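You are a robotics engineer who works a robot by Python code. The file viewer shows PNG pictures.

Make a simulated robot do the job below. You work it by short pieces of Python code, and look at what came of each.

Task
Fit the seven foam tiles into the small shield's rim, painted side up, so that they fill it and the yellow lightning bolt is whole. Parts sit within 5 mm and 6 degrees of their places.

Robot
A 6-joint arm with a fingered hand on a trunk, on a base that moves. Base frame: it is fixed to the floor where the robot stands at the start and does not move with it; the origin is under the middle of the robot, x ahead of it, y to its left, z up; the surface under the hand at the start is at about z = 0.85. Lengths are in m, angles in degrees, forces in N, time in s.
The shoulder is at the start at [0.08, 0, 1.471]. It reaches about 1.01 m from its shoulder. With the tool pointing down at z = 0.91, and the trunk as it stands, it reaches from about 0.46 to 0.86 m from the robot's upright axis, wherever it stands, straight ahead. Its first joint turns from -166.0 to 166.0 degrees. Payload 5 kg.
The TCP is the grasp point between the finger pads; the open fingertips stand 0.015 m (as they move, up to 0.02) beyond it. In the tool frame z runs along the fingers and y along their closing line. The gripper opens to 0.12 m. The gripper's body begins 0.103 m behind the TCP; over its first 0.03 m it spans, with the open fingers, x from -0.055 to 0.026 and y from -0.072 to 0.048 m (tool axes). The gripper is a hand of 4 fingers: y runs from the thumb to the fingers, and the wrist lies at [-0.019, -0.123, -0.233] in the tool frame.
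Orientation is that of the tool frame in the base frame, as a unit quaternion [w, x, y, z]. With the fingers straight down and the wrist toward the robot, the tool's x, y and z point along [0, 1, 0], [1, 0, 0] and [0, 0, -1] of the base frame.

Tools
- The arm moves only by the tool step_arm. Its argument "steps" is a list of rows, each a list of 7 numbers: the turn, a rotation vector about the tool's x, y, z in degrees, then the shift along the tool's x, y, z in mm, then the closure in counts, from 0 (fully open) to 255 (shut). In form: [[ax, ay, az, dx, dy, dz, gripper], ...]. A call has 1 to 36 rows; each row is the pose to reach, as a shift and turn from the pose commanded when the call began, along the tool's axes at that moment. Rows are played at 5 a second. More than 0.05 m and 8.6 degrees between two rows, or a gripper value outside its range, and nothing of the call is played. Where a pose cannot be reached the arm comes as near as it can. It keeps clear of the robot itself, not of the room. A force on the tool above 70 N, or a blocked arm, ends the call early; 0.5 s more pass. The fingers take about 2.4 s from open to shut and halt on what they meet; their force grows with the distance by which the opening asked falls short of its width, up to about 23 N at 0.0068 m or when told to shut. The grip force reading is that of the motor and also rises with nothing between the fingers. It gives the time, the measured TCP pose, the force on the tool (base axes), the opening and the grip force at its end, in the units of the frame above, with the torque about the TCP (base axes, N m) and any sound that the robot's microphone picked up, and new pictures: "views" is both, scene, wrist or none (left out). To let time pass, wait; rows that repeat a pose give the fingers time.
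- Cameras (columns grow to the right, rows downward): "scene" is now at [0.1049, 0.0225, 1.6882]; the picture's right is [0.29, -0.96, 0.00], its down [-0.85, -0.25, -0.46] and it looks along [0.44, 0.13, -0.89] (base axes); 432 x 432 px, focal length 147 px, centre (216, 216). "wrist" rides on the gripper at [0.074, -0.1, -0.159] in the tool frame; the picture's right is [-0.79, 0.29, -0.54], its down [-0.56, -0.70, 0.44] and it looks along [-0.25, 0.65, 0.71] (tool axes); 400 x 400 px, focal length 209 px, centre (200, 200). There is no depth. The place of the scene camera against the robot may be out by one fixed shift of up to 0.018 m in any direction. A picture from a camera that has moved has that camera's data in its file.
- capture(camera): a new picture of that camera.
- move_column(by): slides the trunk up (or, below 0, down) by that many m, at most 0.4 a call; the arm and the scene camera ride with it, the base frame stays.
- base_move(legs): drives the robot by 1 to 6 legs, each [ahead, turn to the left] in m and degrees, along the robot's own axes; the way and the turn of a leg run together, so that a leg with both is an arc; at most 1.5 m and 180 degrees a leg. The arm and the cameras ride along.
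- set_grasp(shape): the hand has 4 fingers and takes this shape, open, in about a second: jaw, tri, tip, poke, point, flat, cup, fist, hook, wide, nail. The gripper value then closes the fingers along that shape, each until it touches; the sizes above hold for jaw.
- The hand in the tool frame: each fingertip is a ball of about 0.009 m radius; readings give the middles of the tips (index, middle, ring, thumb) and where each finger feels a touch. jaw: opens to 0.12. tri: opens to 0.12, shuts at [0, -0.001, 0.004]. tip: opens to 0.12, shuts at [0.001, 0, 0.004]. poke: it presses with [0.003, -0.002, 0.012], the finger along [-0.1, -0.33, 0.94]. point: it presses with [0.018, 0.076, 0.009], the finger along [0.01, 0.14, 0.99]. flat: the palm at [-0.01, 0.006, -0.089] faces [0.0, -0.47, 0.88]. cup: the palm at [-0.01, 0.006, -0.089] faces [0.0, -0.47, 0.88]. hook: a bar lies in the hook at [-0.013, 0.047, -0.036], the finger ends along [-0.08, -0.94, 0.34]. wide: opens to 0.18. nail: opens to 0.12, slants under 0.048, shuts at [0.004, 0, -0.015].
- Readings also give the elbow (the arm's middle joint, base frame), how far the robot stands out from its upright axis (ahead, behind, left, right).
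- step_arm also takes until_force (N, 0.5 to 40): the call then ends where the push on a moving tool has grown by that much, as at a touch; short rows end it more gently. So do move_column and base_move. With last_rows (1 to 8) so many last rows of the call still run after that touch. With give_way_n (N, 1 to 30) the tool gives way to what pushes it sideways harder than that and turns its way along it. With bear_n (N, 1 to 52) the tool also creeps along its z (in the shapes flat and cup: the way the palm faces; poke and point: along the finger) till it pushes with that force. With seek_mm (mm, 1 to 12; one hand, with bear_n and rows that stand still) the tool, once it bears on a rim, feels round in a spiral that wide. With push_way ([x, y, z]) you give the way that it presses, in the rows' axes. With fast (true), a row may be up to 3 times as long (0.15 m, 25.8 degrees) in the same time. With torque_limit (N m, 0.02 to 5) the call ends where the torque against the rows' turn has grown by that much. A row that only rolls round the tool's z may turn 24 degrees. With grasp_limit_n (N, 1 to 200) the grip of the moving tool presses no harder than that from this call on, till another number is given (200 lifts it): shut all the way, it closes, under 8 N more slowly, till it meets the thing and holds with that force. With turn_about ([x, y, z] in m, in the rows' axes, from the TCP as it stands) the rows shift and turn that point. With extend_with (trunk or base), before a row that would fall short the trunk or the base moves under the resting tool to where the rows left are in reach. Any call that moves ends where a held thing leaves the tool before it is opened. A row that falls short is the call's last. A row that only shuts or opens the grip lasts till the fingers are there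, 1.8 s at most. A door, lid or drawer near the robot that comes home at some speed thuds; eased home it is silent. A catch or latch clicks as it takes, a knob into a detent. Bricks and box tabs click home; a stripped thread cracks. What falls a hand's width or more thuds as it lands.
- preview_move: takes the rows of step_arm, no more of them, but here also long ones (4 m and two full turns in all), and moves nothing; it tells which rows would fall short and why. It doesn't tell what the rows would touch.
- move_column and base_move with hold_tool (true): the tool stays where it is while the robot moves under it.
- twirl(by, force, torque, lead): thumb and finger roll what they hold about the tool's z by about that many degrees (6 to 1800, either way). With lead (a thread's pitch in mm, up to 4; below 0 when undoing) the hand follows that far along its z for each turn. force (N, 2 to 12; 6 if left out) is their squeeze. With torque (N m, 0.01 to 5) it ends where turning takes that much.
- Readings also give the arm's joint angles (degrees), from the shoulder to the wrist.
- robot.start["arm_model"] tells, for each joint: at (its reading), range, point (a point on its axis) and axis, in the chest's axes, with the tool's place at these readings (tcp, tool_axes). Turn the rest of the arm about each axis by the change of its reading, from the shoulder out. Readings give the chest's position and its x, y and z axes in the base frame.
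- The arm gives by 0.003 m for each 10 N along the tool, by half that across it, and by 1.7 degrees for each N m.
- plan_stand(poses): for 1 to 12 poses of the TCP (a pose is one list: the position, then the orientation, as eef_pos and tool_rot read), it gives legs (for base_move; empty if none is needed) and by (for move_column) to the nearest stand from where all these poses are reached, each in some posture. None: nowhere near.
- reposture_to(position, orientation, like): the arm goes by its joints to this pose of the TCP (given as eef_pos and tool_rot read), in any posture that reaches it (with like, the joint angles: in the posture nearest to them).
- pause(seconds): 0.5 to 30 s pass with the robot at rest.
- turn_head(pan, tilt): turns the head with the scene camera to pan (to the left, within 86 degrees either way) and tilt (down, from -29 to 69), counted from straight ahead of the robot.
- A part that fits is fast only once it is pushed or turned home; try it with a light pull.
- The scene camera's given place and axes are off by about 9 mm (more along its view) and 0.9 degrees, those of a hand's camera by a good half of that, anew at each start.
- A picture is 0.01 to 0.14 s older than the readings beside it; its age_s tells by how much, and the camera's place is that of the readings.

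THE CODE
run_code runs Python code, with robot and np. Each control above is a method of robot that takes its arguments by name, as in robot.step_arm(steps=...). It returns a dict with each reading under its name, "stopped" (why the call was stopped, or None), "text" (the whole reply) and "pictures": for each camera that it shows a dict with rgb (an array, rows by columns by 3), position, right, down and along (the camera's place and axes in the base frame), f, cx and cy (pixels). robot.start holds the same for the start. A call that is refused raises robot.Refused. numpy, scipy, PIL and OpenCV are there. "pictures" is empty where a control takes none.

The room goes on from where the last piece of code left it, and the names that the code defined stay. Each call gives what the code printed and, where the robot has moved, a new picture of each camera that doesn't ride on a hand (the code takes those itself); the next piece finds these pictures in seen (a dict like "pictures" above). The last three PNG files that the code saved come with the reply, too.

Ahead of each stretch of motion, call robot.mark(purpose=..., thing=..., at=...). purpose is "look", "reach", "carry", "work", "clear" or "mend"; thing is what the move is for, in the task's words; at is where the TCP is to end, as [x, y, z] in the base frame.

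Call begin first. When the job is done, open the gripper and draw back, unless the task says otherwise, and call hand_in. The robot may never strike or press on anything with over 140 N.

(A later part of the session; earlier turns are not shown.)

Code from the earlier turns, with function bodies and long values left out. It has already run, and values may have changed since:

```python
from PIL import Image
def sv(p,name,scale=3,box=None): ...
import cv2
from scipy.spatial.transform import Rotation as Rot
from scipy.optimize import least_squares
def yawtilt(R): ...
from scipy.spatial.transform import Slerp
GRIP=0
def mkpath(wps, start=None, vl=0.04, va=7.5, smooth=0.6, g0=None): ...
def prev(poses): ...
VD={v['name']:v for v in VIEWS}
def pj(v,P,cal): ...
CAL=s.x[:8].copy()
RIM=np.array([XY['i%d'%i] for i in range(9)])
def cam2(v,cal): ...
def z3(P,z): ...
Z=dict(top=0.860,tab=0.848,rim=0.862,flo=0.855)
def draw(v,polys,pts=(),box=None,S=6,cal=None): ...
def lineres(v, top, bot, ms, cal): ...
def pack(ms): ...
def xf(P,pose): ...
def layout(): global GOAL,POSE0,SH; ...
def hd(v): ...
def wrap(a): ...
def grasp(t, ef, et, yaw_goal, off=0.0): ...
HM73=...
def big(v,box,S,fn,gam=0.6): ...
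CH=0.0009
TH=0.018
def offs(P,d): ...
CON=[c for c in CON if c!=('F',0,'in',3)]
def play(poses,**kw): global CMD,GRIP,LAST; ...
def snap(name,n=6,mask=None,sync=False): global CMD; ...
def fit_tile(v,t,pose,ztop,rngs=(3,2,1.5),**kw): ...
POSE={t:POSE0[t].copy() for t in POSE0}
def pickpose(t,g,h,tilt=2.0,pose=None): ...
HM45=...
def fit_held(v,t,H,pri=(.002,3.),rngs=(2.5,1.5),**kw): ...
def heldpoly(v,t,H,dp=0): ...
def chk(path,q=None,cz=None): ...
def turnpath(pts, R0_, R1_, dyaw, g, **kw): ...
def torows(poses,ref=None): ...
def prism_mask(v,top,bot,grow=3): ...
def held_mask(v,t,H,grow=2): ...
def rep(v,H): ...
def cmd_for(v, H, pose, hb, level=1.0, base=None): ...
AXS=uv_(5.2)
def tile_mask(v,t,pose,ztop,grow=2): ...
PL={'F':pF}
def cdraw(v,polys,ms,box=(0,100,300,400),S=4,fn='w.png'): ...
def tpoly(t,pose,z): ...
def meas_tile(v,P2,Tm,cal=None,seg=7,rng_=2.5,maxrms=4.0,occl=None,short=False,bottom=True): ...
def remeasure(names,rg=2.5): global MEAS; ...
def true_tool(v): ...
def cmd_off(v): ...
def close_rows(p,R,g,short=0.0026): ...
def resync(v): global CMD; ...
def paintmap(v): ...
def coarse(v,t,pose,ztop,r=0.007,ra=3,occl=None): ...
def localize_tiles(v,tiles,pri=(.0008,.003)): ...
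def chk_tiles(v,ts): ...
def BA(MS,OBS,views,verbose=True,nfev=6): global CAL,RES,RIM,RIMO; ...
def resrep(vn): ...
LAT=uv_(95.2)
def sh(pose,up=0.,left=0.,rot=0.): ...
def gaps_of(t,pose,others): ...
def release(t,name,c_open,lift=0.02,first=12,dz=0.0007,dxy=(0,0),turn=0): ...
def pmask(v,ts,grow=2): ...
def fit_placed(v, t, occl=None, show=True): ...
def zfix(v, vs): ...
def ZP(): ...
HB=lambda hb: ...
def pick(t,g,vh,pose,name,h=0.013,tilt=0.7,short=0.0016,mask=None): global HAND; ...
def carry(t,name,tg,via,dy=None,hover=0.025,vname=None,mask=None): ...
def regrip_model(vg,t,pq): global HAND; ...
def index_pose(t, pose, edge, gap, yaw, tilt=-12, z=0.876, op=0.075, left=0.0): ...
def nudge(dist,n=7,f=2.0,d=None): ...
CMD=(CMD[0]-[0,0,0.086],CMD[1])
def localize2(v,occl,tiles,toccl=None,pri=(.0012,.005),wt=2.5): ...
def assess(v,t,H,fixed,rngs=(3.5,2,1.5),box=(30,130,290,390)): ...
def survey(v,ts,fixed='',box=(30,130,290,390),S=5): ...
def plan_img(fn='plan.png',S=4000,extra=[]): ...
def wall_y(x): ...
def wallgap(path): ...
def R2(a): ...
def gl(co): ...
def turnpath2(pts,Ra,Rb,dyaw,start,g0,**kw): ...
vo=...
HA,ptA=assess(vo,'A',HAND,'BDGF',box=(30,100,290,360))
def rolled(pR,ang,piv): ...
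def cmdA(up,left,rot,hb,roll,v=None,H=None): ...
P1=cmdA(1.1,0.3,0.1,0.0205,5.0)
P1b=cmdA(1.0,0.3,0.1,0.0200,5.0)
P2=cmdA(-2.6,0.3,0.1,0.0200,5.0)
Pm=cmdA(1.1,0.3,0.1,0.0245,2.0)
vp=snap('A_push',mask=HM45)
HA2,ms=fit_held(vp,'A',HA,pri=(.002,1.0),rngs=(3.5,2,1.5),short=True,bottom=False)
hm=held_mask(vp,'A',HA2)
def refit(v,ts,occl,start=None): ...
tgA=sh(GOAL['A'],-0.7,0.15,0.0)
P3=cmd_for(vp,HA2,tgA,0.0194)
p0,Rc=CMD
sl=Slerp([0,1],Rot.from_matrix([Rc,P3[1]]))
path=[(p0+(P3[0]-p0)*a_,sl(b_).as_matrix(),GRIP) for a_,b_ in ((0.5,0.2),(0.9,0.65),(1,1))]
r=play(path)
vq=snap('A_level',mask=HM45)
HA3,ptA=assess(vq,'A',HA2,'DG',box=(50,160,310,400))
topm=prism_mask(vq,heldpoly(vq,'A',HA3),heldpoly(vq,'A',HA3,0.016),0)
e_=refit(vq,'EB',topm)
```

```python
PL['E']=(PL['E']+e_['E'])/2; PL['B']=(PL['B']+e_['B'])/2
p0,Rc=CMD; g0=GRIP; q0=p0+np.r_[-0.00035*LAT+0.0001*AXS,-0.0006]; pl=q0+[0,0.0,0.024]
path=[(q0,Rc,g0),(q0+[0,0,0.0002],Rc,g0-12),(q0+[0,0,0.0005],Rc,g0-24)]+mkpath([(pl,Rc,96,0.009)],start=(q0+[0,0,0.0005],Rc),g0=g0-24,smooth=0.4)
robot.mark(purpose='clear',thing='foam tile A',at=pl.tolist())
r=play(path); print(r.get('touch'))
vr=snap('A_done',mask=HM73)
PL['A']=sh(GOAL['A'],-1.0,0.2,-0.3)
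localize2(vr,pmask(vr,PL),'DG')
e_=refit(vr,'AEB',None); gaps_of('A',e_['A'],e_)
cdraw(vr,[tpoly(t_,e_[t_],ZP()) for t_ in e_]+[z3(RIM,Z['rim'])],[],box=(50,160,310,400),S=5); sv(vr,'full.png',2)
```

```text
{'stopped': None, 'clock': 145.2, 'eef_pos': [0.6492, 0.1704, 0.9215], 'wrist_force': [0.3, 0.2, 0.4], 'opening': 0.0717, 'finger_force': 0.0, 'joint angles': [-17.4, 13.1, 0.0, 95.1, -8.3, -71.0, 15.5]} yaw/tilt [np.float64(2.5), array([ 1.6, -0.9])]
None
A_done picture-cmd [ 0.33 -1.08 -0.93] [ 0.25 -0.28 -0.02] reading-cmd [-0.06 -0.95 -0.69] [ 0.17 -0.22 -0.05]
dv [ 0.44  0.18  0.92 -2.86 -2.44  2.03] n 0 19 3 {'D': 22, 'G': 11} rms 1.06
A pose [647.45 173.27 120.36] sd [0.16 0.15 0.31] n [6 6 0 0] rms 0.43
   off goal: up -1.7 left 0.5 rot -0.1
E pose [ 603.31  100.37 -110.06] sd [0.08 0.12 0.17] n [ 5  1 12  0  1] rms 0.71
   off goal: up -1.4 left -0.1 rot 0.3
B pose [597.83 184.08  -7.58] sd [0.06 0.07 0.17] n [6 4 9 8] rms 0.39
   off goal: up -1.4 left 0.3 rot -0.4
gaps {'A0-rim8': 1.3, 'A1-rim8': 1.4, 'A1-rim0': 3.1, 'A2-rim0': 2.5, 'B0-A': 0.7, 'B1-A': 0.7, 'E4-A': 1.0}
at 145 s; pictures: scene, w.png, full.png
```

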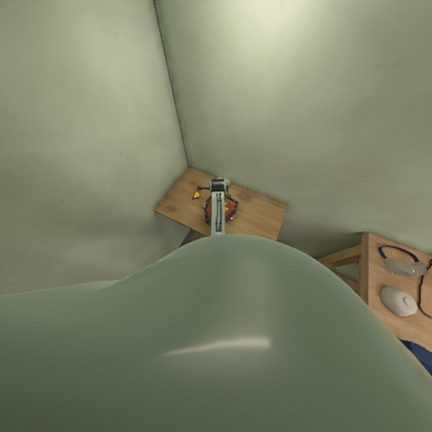

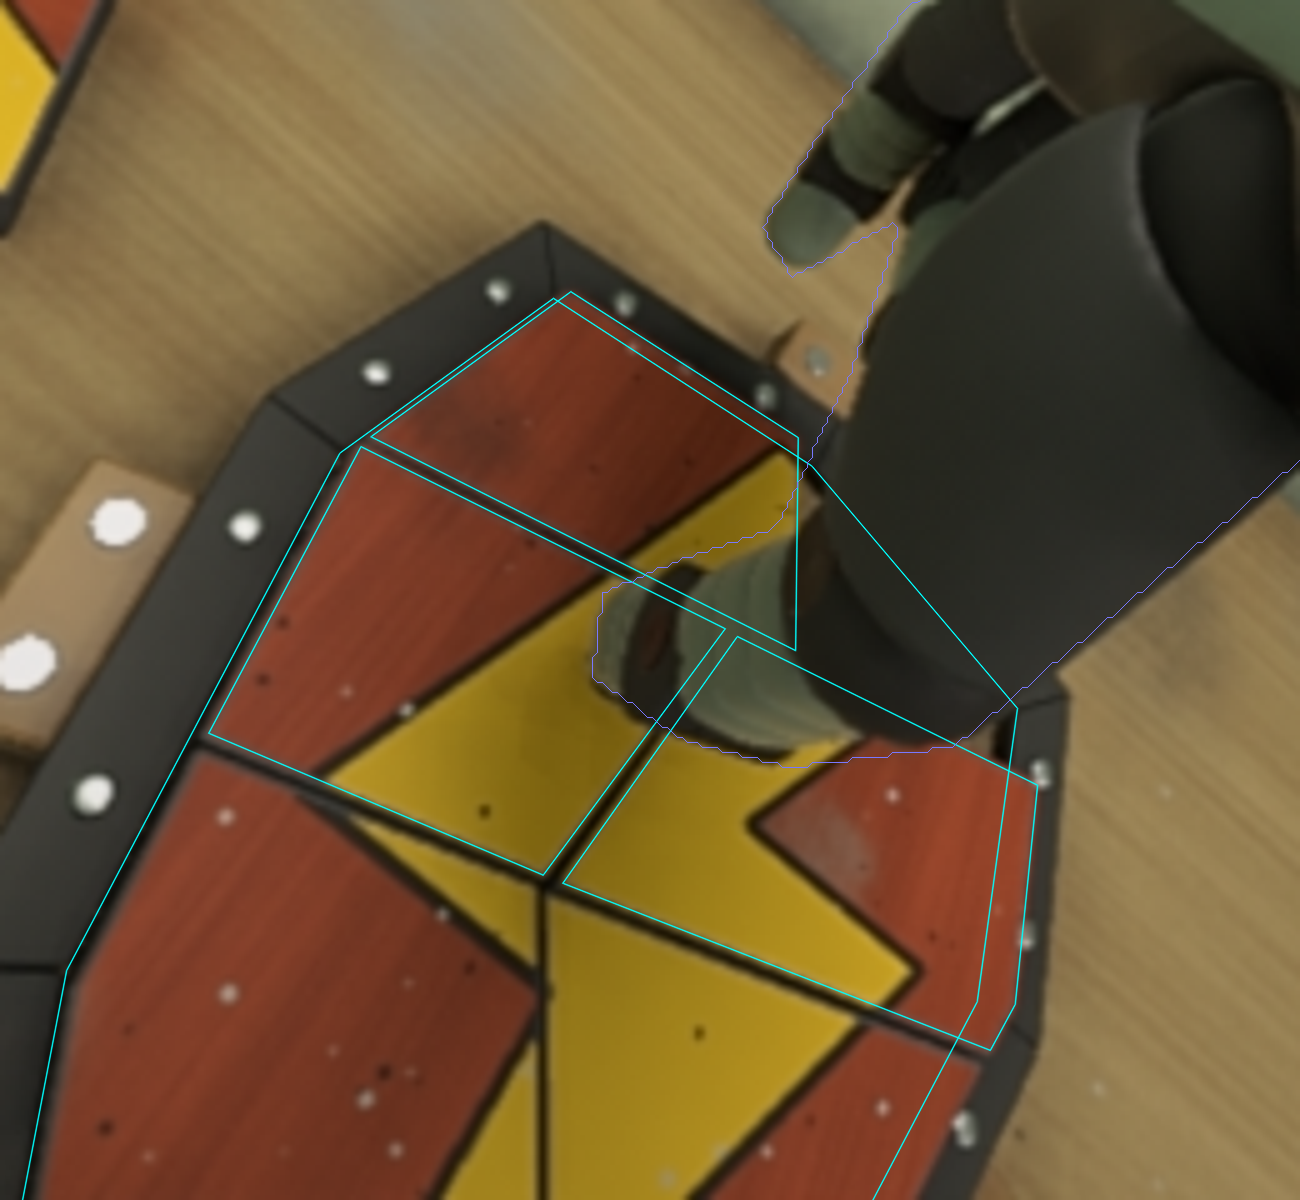

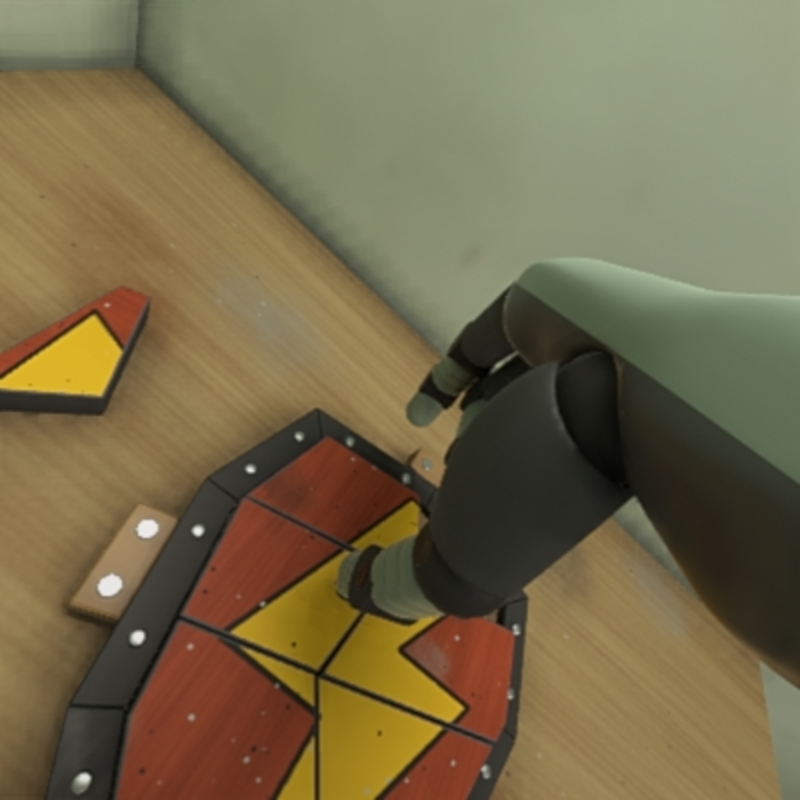

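```python
PL['A']=e_['A'].copy(); PL['E']=(PL['E']+e_['E'])/2; PL['B']=(PL['B']+e_['B'])/2
for u_,l_,r_ in [(-0.8,0.3,0),(-0.8,0.6,0),(-0.6,0.6,0),(-0.8,0.6,0.5)]:
    print(u_,l_,r_,end=' '); gaps_of('C',sh(GOAL['C'],u_,l_,r_),PL)
gC=grasp('C',4,1,-7)
ppC,RpC=pickpose('C',gC,0.013,0.7); phC=ppC+[0,0,0.028]
p0,Rc=CMD; dyC=wrap(yawtilt(RpC)[0]-yawtilt(Rc)[0]); print(ppC,dyC)
path=turnpath([(np.array([0.645,0.27,0.925]),0.6,0.04),(phC+[0,-0.008,0.012],0.95,0.04),(phC,1,0.02)],Rc,RpC,dyC,GRIP,va=8.0)
prev(path); chk(path+[(ppC,RpC,96)]); print(wallgap(path))
print(robot.preview_move(steps=torows(path+[(ppC,RpC,96)]))['text'][:200])
```

```text
-0.8 0.3 0 gaps {'C0-rim2': 1.3, 'C1-rim2': 1.4, 'C0-rim1': 2.8, 'C4-rim1': 1.6, 'C1-E': 1.9, 'C2-E': 1.5, 'C2-A': 1.7, 'C3-A': 1.3}
-0.8 0.6 0 gaps {'C0-rim2': 1.6, 'C1-rim2': 1.7, 'C0-rim1': 2.9, 'C4-rim1': 1.7, 'C1-E': 1.9, 'C2-E': 1.5, 'C2-A': 1.4, 'C3-A': 1.0}
-0.6 0.6 0 gaps {'C0-rim2': 1.6, 'C1-rim2': 1.7, 'C0-rim1': 2.7, 'C4-rim1': 1.6, 'C1-E': 2.1, 'C2-E': 1.7, 'C2-A': 1.5, 'C3-A': 1.1}
-0.8 0.6 0.5 gaps {'C0-rim2': 1.6, 'C1-rim2': 1.6, 'C0-rim1': 2.5, 'C4-rim1': 2.1, 'C1-E': 2.3, 'C2-E': 1.3, 'C2-A': 1.5, 'C3-A': 0.7}
[0.64571557 0.32602241 0.86814481] 96.9185412838649
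14 every row is in reach
fingertips at the last pose, as now bent (base frame): [[0.638, 0.372, 0.893], [0.658, 0.322, 0.952], [0.679, 0.323, 0.962], [0.653, 0.28, 0.893]]
[[  0.649   0.177   0.922   6.     95.     -6.    -71.     12.      0.   ]
 [  0.649   0.188   0.923  13.     94.     -2.    -70.      5.      0.   ]
 [  0.648   0.201   0.923  20.     93.      4.    -70.     -4.      0.   ]
 [  0.647   0.215   0.923  28.     91.      9.    -70.    -12.      0.   ]
 [  0.647   0.228   0.924  36.     89.     14.    -71.    -20.      0.   ]
 [  0.646   0.241   0.924  44.     86.     18.    -73.    -28.      0.   ]
 [  0.646   0.254   0.925  52.     83.     22.    -74.    -36.      0.   ]
 [  0.645   0.267   0.924  59.     79.     26.    -76.    -43.      0.   ]
 [  0.645   0.279   0.922  67.     75.     29.    -77.    -51.      0.   ]
 [  0.645   0.29    0.918  75.     69.     32.    -79.    -59.      0.   ]
 [  0.645   0.301   0.914  83.     63.     35.    -80.    -67.      0.   ]
 [  0.646   0.312   0.909  90.     55.     36.    -81.    -75.      0.   ]
 [  0.646   0.322   0.902  97.     47.     37.    -81.    -82.      0.   ]
 [  0.646   0.326   0.896  99.     42.     38.    -80.    -86.      0.   ]
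 [  0.646   0.326   0.868  99.     32.     39.    -74.    -91.      0.   ]]
[301. 146. 158. 131. 146. 312.]
every row is in reach
fingertips at the last pose, as now bent (base frame): [[0.638, 0.372, 0.865], [0.658, 0.323, 0.924], [0.679, 0.323, 0.934], [0.653, 0.28, 0.865]]
at 145 s; pictures: scene
```

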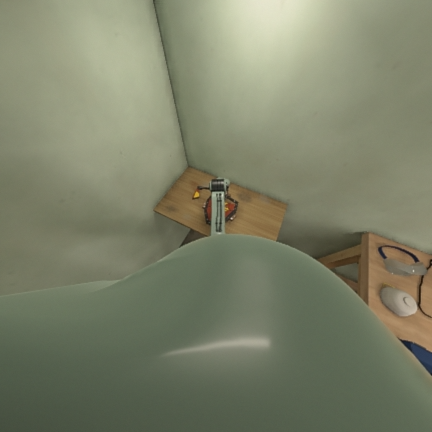

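```python
path=turnpath([(np.array([0.645,0.27,0.925]),0.6,0.04,118),(phC+[0,-0.008,0.012],0.95,0.04,134),(phC,1,0.02,136)],Rc,RpC,dyC,136,va=8.0)
robot.mark(purpose='reach',thing='foam tile C (top right of the shield)',at=ppC.tolist())
r=play(path); print(r.get('touch'))
HMU=(HM45|HM73)
vC=snap('C_hover',mask=HMU)
pC=coarse(vC,'C',POSE['C'],Z['top']); print(pC)
pC,ms,sd=fit_tile(vC,'C',pC,Z['top'],short=True)
cdraw(vC,[tpoly('C',pC,Z['top'])],ms,box=(60,120,300,360),S=5); sv(vC,'full.png',2)
```

```text
{'stopped': None, 'clock': 148.4, 'eef_pos': [0.646, 0.3278, 0.8971], 'wrist_force': [-0.1, 0.6, -0.4], 'opening': 0.0564, 'finger_force': 0.0, 'joint angles': [-18.8, 42.8, 0.0, 41.9, 37.7, -80.2, -85.8]} yaw/tilt [np.float64(99.5), array([0.6, 0.2])]
None
C_hover picture-cmd [0.18 0.19 0.07] [-0.13  0.05  0.13] reading-cmd [0.28 1.78 0.96] [-0.13  0.05  0.04]
[0.6452427  0.32692949 0.        ]
C pose [643.97 327.38   1.39] sd [0.27 0.27 0.71] n [0 1 5 0 5] rms 0.62
at 148 s; pictures: scene, w.png, full.png
```

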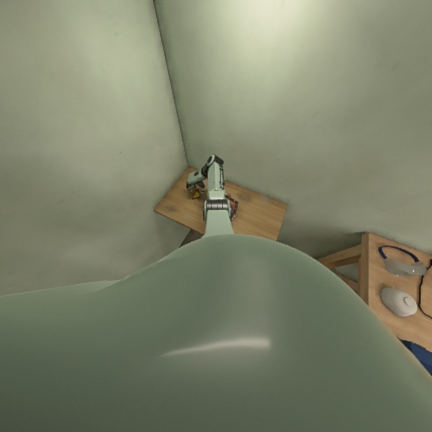

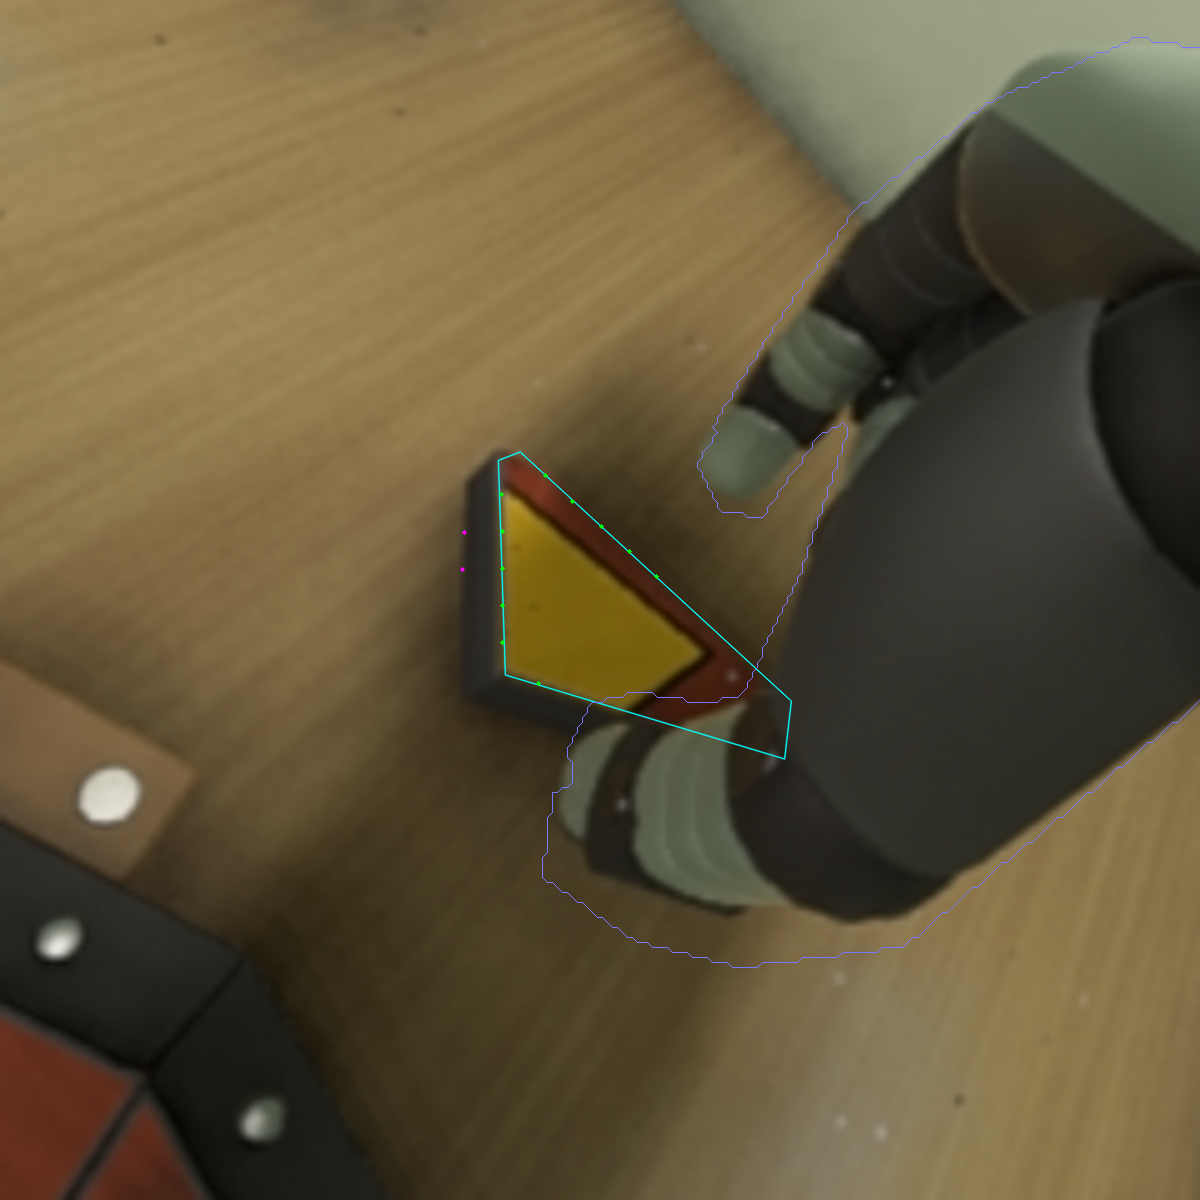

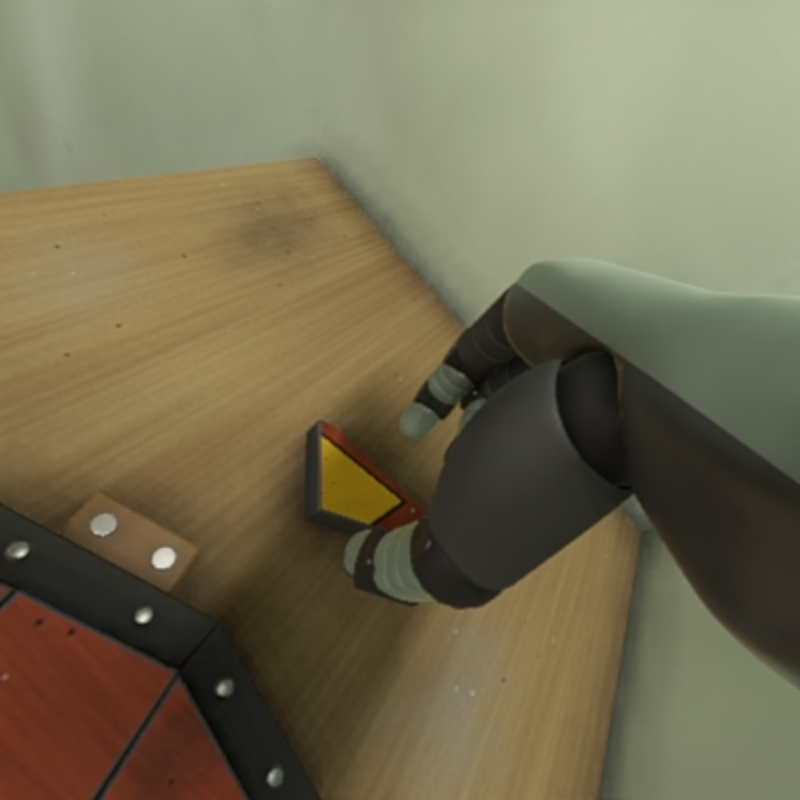

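```python
big(vC,(140,195,230,280),12,'b1.png',gam=0.55)
print([ (k,np.round(v_['position'],3).tolist()) for k,v_ in VD.items()])
```

```text
[('start', [0.571, 0.316, 1.337]), ('L', [0.617, 0.343, 1.175]), ('M', [0.608, 0.074, 1.176]), ('R', [0.552, -0.15, 1.174]), ('G_hov', [0.468, -0.072, 1.075]), ('G_hov2', [0.468, -0.072, 1.075]), ('G_grip', [0.46, -0.068, 1.031]), ('G_hov3', [0.496, -0.066, 1.056]), ('F_hov', [0.64, -0.034, 1.056]), ('F_low', [0.64, -0.035, 1.024]), ('F_grip', [0.64, -0.035, 1.024]), ('F_up', [0.641, -0.034, 1.111]), ('F_up2', [0.641, -0.034, 1.111]), ('F_over', [0.612, 0.069, 1.055]), ('F_in', [0.598, 0.072, 1.04]), ('F_done', [0.597, 0.064, 1.057]), ('G_hov4', [0.508, -0.26, 1.058]), ('G_grip2', [0.505, -0.263, 1.028]), ('D_hov', [0.553, -0.167, 1.061]), ('D_grip', [0.556, -0.171, 1.024]), ('D_over', [0.529, 0.05, 1.061]), ('D_in', [0.526, 0.054, 1.04]), ('D_done', [0.525, 0.054, 1.059]), ('G_hov5', [0.495, -0.08, 1.045]), ('G_grip3', [0.495, -0.08, 1.024]), ('G_over', [0.663, 0.036, 1.06]), ('G_in', [0.659, 0.036, 1.052]), ('G_done', [0.659, 0.039, 1.074]), ('E_hov', [0.412, -0.169, 1.05]), ('E_grip', [0.411, -0.167, 1.027]), ('E_over', [0.506, 0.169, 1.065]), ('E_in', [0.501, 0.169, 1.055]), ('E_drop', [0.533, 0.171, 1.066]), ('E_push', [0.522, 0.17, 1.065]), ('B_high', [0.38, 0.483, 1.139]), ('B_hov', [0.38, 0.482, 1.054]), ('B_grip', [0.379, 0.483, 1.026]), ('B_over', [0.495, 0.249, 1.063]), ('B_in', [0.496, 0.249, 1.058]), ('B_drop', [0.525, 0.252, 1.066]), ('B_push', [0.513, 0.25, 1.067]), ('E_push2', [0.518, 0.172, 1.066]), ('A_hover', [0.52, 0.381, 1.057]), ('A_grip', [0.521, 0.383, 1.026]), ('A_down', [0.525, 0.214, 1.027]), ('A_hover2', [0.521, 0.466, 1.054]), ('A_grip2', [0.523, 0.465, 1.025]), ('A_over', [0.544, 0.241, 1.062]), ('A_push',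 [0.542, 0.224, 1.062]), ('A_level', [0.543, 0.237, 1.058]), ('A_done', [0.543, 0.235, 1.081]), ('C_hover', [0.59, 0.213, 1.055])]
at 148 s; pictures: b1.png
```

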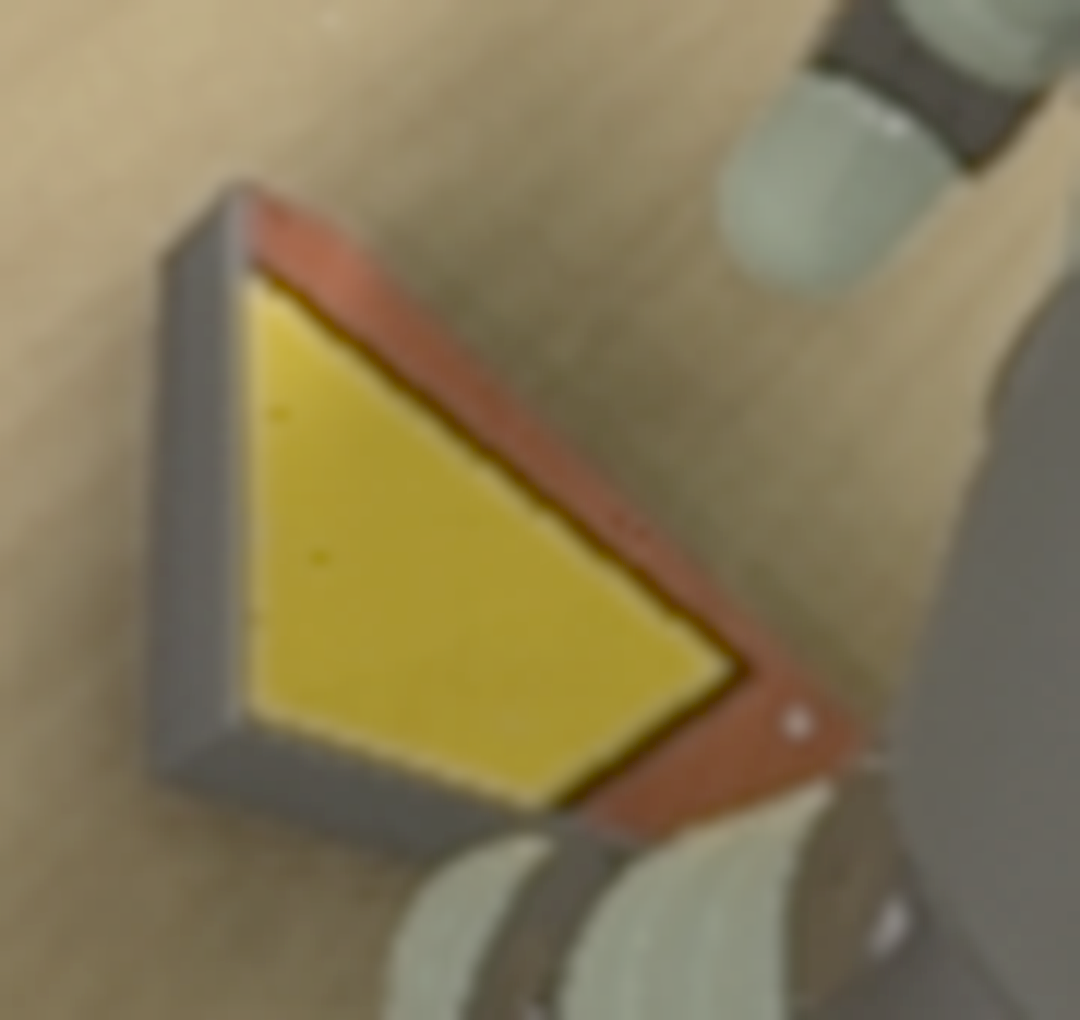

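```python
def backp(v,uv,z):
    c,R=cam2(v,CAL); xy=(np.array(uv,float)-200)/(208.6*(1+CAL[6])); x0=xy.copy()
    for _ in range(5): xy=x0/(1+CAL[7]*(xy**2).sum())
    d=R@np.r_[xy,1]; return (c+d*(z-c[2])/d[2])[:2]
for uv in [(160.4,210.8),(167.5,213.5),(160.8,254.0)]: print(np.round((backp(vC,uv,Z['top'])-[0.6440,0.3274])*1e3,1))
SHC_old=SH['C'].copy()
# what the rim asks of it
inv=lambda W,pose:(W-pose[:2])@R2(pose[2])
print(np.round(inv(offs(RIM,-0.0011)[:4],GOAL['C'])*1e3,1))
cand=[]
for k,v_ in VD.items():
    uv=pj(v_,tpoly('C',POSE['C'],Z['top']),CAL); c,R=cam2(v_,CAL); d=np.linalg.norm(np.r_[POSE['C'][:2],Z['top']]-c)
    if uv.min()>2 and uv.max()<398 and ((np.r_[POSE['C'][:2],Z['top']]-c)@R[:,2])>0.05: cand.append(k); print(k,round(d,3),np.round(uv.mean(0)))
ims=[]
for k in ['A_hover2','A_grip2','B_hov','A_over','B_over','L']:
    if k in cand:
        v_=VD[k]; uv=pj(v_,tpoly('C',POSE['C'],Z['top']),CAL); m=uv.mean(0).round().astype(int); 
        ims.append(cv2.resize(draw(v_,[tpoly('C',POSE['C'],Z['top'])],[],box=(m[0]-50,m[1]-50,m[0]+50,m[1]+50),S=6),(600,600)))
while len(ims)<6: ims.append(np.zeros((600,600,3),np.uint8))
Image.fromarray(np.vstack([np.hstack(ims[:3]),np.hstack(ims[3:6])])).save('w.png')
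```

```text
[-42.2  11.4]
[-34.7  14.8]
[-15.2 -24.8]
[[-107.9   -7. ]
 [ -35.4   16.3]
 [  42.    13.8]
 [  60.1  -43.4]]
start 0.47 [ 63. 281.]
L 0.304 [150. 214.]
G_hov4 0.632 [227.  72.]
G_grip2 0.627 [237.  61.]
D_hov 0.534 [312. 198.]
D_grip 0.526 [328. 189.]
D_over 0.351 [284. 251.]
D_in 0.338 [296. 251.]
D_done 0.348 [286. 255.]
E_hov 0.572 [346. 223.]
E_grip 0.564 [358. 219.]
B_high 0.404 [241. 241.]
B_hov 0.353 [279. 225.]
B_grip 0.341 [295. 218.]
B_over 0.256 [ 87. 140.]
B_in 0.251 [ 88. 137.]
B_drop 0.242 [ 97. 118.]
B_push 0.248 [104. 111.]
A_hover2 0.26 [147. 153.]
A_grip2 0.239 [155. 137.]
C_hover 0.22 [183. 242.]
at 148 s; pictures: w.png
```

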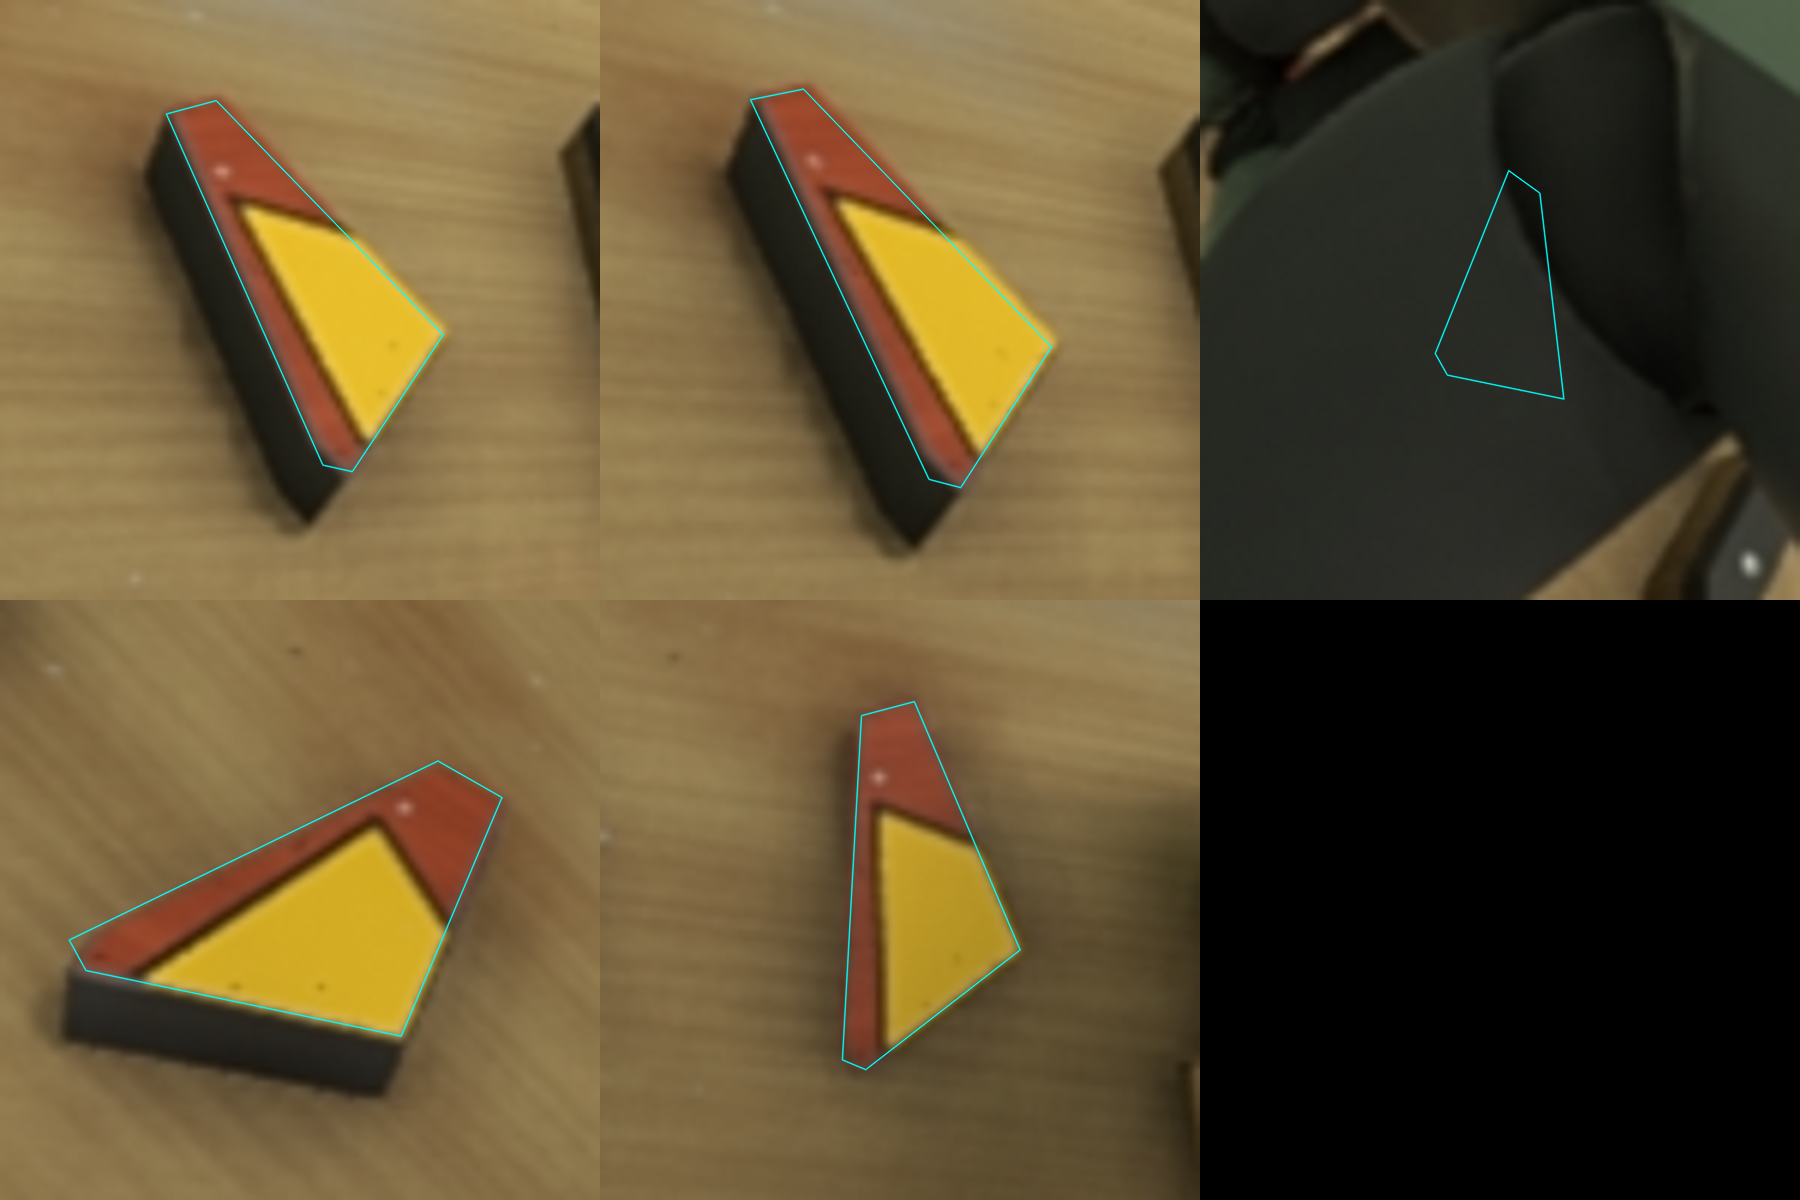

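```python
P_=SHC_old.copy(); P_[3]=[-0.0442,0.0126]; P_[4]=[-0.0345,0.0160]
names=['L','B_over','B_in','B_drop','B_push','A_hover2','A_grip2','C_hover','A_over','A_push','A_level','A_done','A_hover','A_down']
SH['C']=P_; VP={}
for k in names:
    try: VP[k]=coarse(VD[k],'C',POSE['C'],Z['top'],r=0.003,ra=0) if k in cand else POSE['C'].copy()
    except Exception as ex_: VP[k]=POSE['C'].copy()
for it,rg in enumerate((3.5,2,1.5)):
    M_={k:meas_tile(VD[k],P_,lambda p_,dp,k=k:z3(xf(p_,VP[k]),Z['top']-dp),rng_=rg,short=True,bottom=False) for k in names}
    use=[k for k in names if len(M_[k])>=6]
    def f_(x):
        Q=x[:10].reshape(5,2)*1e-3; qa=offs(Q,-CH); res=[(x[:10]-P_.ravel()*1e3)/5]
        res.append([wrap(hd(Q[4]-Q[3])-17.8)/2.0])
        X=x[10:].reshape(-1,3); res.append((X/[1.2,1.2,0.25]).ravel())
        for k,d_ in zip(use,X):
            po=POSE['C']+d_*[1e-3,1e-3,1]; res.append(lineres(VD[k],z3(xf(qa,po),Z['top']),z3(xf(Q,po),Z['top']-TH),pack(M_[k]),CAL)/1.3)
        return np.concatenate(res)
    s_=least_squares(f_,np.r_[P_.ravel()*1e3,np.concatenate([(VP[k]-POSE['C'])*[1e3,1e3,1] for k in use])],loss='soft_l1')
    P_=s_.x[:10].reshape(5,2)*1e-3
    for k,d_ in zip(use,s_.x[10:].reshape(-1,3)): VP[k]=POSE['C']+d_*[1e-3,1e-3,1]
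print(np.round(P_*1e3,1).tolist(),np.round(SHC_old*1e3,1).tolist(),'rms',np.sqrt(np.mean(s_.fun**2)))
for k in use: print(k,np.round((VP[k]-POSE['C'])*[1e3,1e3,1],2),np.bincount([m[0] for m in M_[k]],minlength=5))
SH['C']=P_
ims=[]
for k in ['A_hover2','A_grip2','C_hover','B_drop','B_over','L']:
    v_=VD[k]; W_=tpoly('C',VP[k],Z['top']); m=pj(v_,W_,CAL).mean(0).round().astype(int)
    ims.append(draw(v_,[W_],M_[k],box=(m[0]-50,m[1]-50,m[0]+50,m[1]+50),S=6))
Image.fromarray(np.vstack([np.hstack(ims[:3]),np.hstack(ims[3:6])])).save('w.png')
print([c_ for c_ in CON if 'C' in c_])
```

```text
[[48.6, 12.4], [39.9, -3.8], [-15.2, -26.2], [-43.9, 12.9], [-34.2, 16.0]] [[42.3, 13.0], [46.6, -0.7], [-15.3, -26.1], [-42.6, 10.6], [-39.7, 16.8]] rms 0.5729535644310716
L [-0.07  0.17 -0.05] [1 3 4 0 6]
B_over [-0.24 -0.23  0.09] [1 4 6 0 7]
B_in [-0.25 -0.03  0.05] [1 4 6 1 7]
B_drop [-0.04 -0.21 -0.  ] [0 5 6 1 8]
B_push [-0.07 -0.1   0.03] [0 5 6 1 8]
A_hover2 [ 0.59 -1.05 -0.14] [0 4 3 0 7]
A_grip2 [ 0.82 -1.89  0.04] [0 5 3 1 8]
C_hover [0.26 0.31 0.06] [0 1 5 1 3]
A_over [-0.73 -0.15  0.13] [0 6 6 0 8]
A_push [ 0.57  0.97 -0.23] [0 6 6 0 8]
A_level [ 0.02  0.58 -0.07] [0 6 6 0 8]
A_done [ 0.52  0.69 -0.13] [0 6 6 0 7]
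A_hover [-0.14  0.21  0.15] [ 0  2  2  1 10]
A_down [-1.72 -0.03  0.03] [0 0 8 1 8]
[('C', 0, 'in', 2), ('C', 1, 'in', 2), ('C', 0, 'in', 1), ('C', 4, 'in', 1), ('C', 1, 'E', 4), ('C', 2, 'E', 4), ('C', 2, 'A', 2), ('C', 3, 'A', 2)]
at 148 s; pictures: w.png
```

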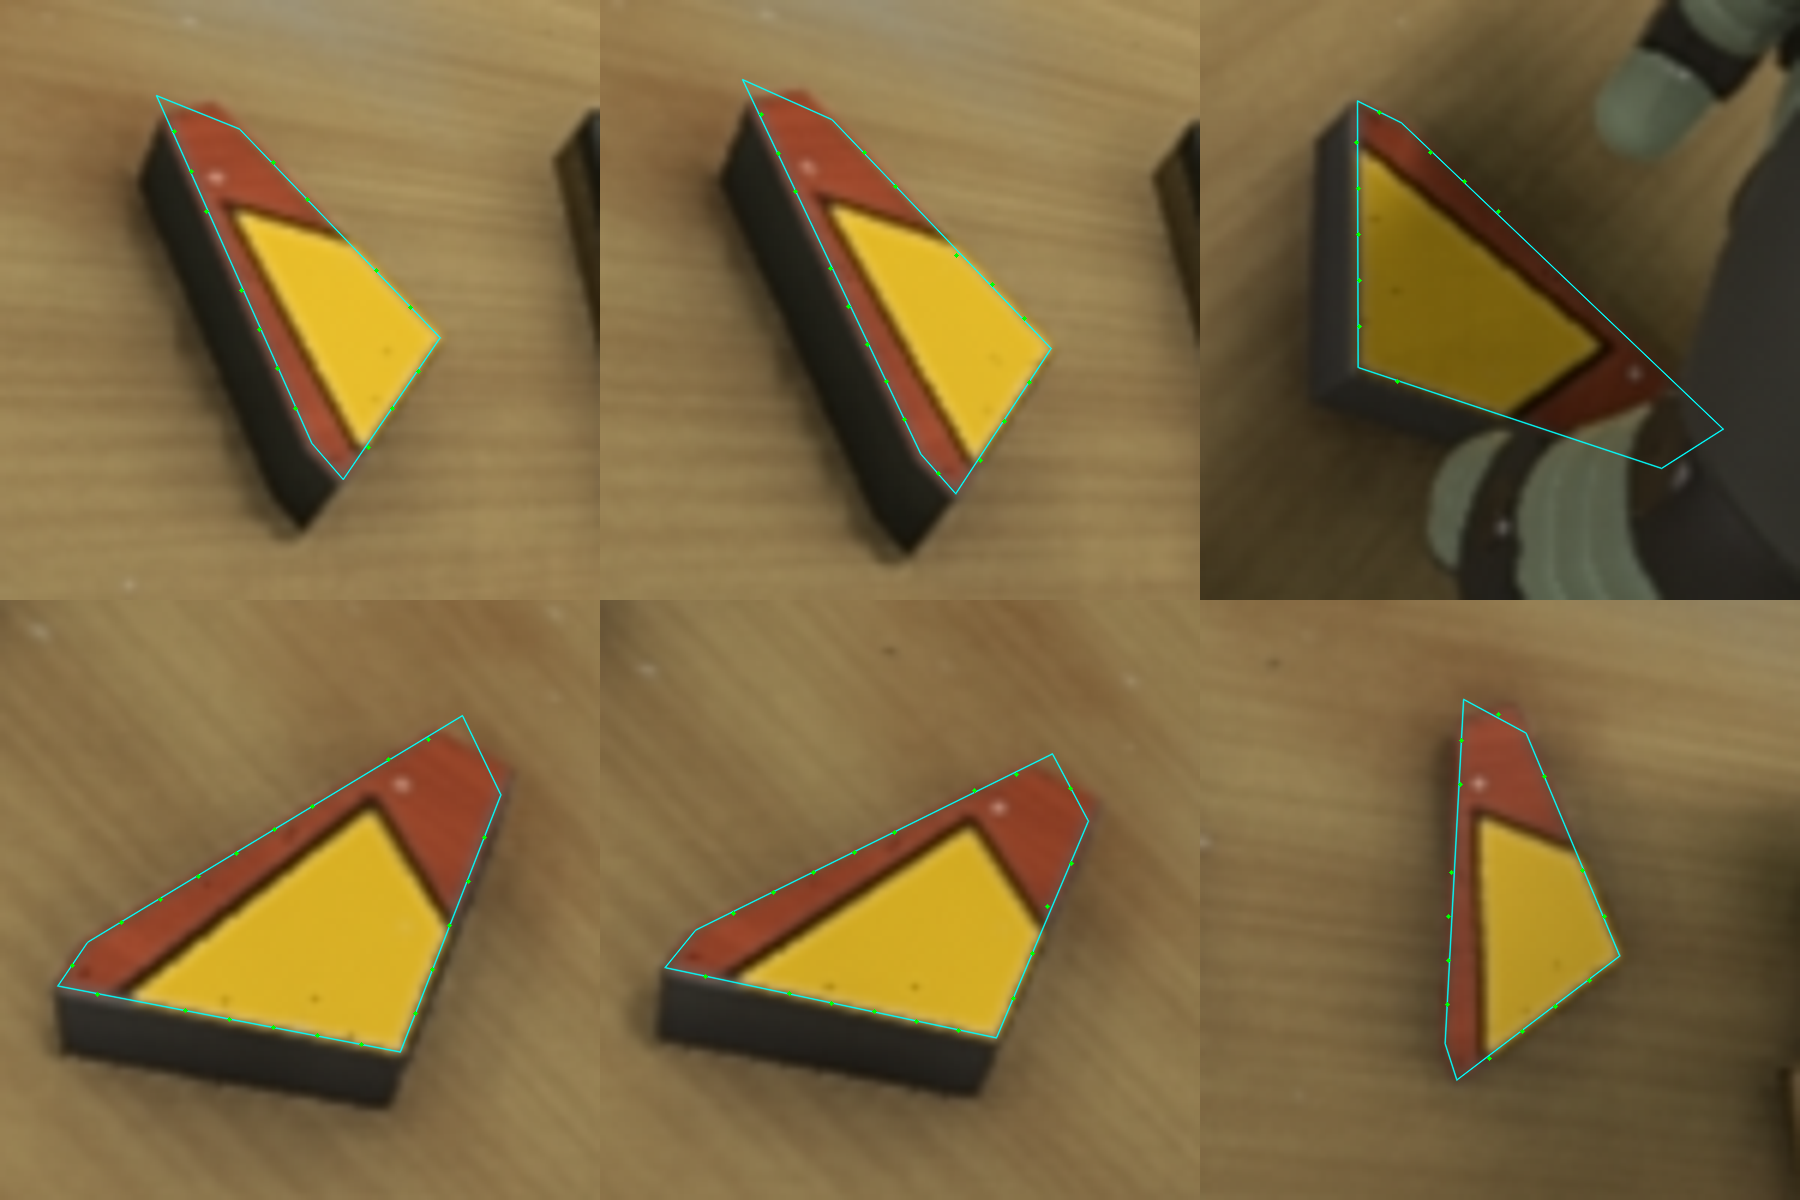

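```python
P_[0],P_[1]=SHC_old[0],SHC_old[1]
for it,rg in enumerate((2.5,1.5)):
    M_={k:meas_tile(VD[k],P_,lambda p_,dp,k=k:z3(xf(p_,VP[k]),Z['top']-dp),rng_=rg,short=True,bottom=False) for k in names}
    use=[k for k in names if len(M_[k])>=6]
    def f_(x):
        Q=x[:10].reshape(5,2)*1e-3; qa=offs(Q,-CH); res=[(x[:10]-P_.ravel()*1e3)/5]
        res.append([wrap(hd(Q[4]-Q[3])-17.8)/1.0,wrap(hd(Q[1]-Q[0])+72.5)/0.3])
        X=x[10:].reshape(-1,3); res.append((X/[1.2,1.2,0.25]).ravel())
        for k,d_ in zip(use,X):
            po=POSE['C']+d_*[1e-3,1e-3,1]; res.append(lineres(VD[k],z3(xf(qa,po),Z['top']),z3(xf(Q,po),Z['top']-TH),pack(M_[k]),CAL)/1.3)
        return np.concatenate(res)
    s_=least_squares(f_,np.r_[P_.ravel()*1e3,np.concatenate([(VP[k]-POSE['C'])*[1e3,1e3,1] for k in use])],loss='soft_l1')
    P_=s_.x[:10].reshape(5,2)*1e-3
    for k,d_ in zip(use,s_.x[10:].reshape(-1,3)): VP[k]=POSE['C']+d_*[1e-3,1e-3,1]
print(np.round(P_*1e3,1).tolist(),'rms',np.sqrt(np.mean(s_.fun**2)),[sum(m[0]==0 for m in M_[k]) for k in use],VP['C_hover'])
SH['C']=P_
if ('C',3,'in',0) not in CON: CON.append(('C',3,'in',0))
ims=[]
for k in ['A_hover2','A_over','C_hover','B_drop','B_over','L']:
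    v_=VD[k]; W_=tpoly('C',VP[k],Z['top']); m=pj(v_,W_,CAL).mean(0).round().astype(int)
    ims.append(draw(v_,[W_],M_[k],box=(m[0]-50,m[1]-50,m[0]+50,m[1]+50),S=6))
Image.fromarray(np.vstack([np.hstack(ims[:3]),np.hstack(ims[3:6])])).save('w.png')
for u_,l_,r_ in [(-0.8,0.3,0),(-0.6,0.5,0),(-0.6,0.5,0.3)]:
    print(u_,l_,r_,end=' '); gaps_of('C',sh(GOAL['C'],u_,l_,r_),PL)
from shapely.geometry import Polygon
```

```text
[[42.4, 12.9], [46.8, -1.0], [-15.2, -26.2], [-43.9, 12.9], [-34.3, 15.9]] rms 0.4778295115742437 [1, 1, 1, 1, 1, 1, 1, 0, 1, 1, 1, 1, 1, 0] [0.64347383 0.32730237 0.07064831]
-0.8 0.3 0 gaps {'C0-rim2': 1.3, 'C1-rim2': 1.3, 'C0-rim1': 2.9, 'C4-rim1': 2.3, 'C1-E': 1.6, 'C2-E': 1.3, 'C2-A': 1.7, 'C3-A': 1.7, 'C3-rim0': 2.6}
-0.6 0.5 0 gaps {'C0-rim2': 1.5, 'C1-rim2': 1.5, 'C0-rim1': 2.8, 'C4-rim1': 2.2, 'C1-E': 1.8, 'C2-E': 1.5, 'C2-A': 1.6, 'C3-A': 1.5, 'C3-rim0': 2.4}
-0.6 0.5 0.3 gaps {'C0-rim2': 1.5, 'C1-rim2': 1.4, 'C0-rim1': 2.6, 'C4-rim1': 2.4, 'C1-E': 2.0, 'C2-E': 1.4, 'C2-A': 1.6, 'C3-A': 1.3, 'C3-rim0': 2.6}
Traceback (most recent call last):
  File "code97", line 25, in <module>
    from shapely.geometry import Polygon
ModuleNotFoundError: No module named 'shapely'
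at 148 s; pictures: w.png
```

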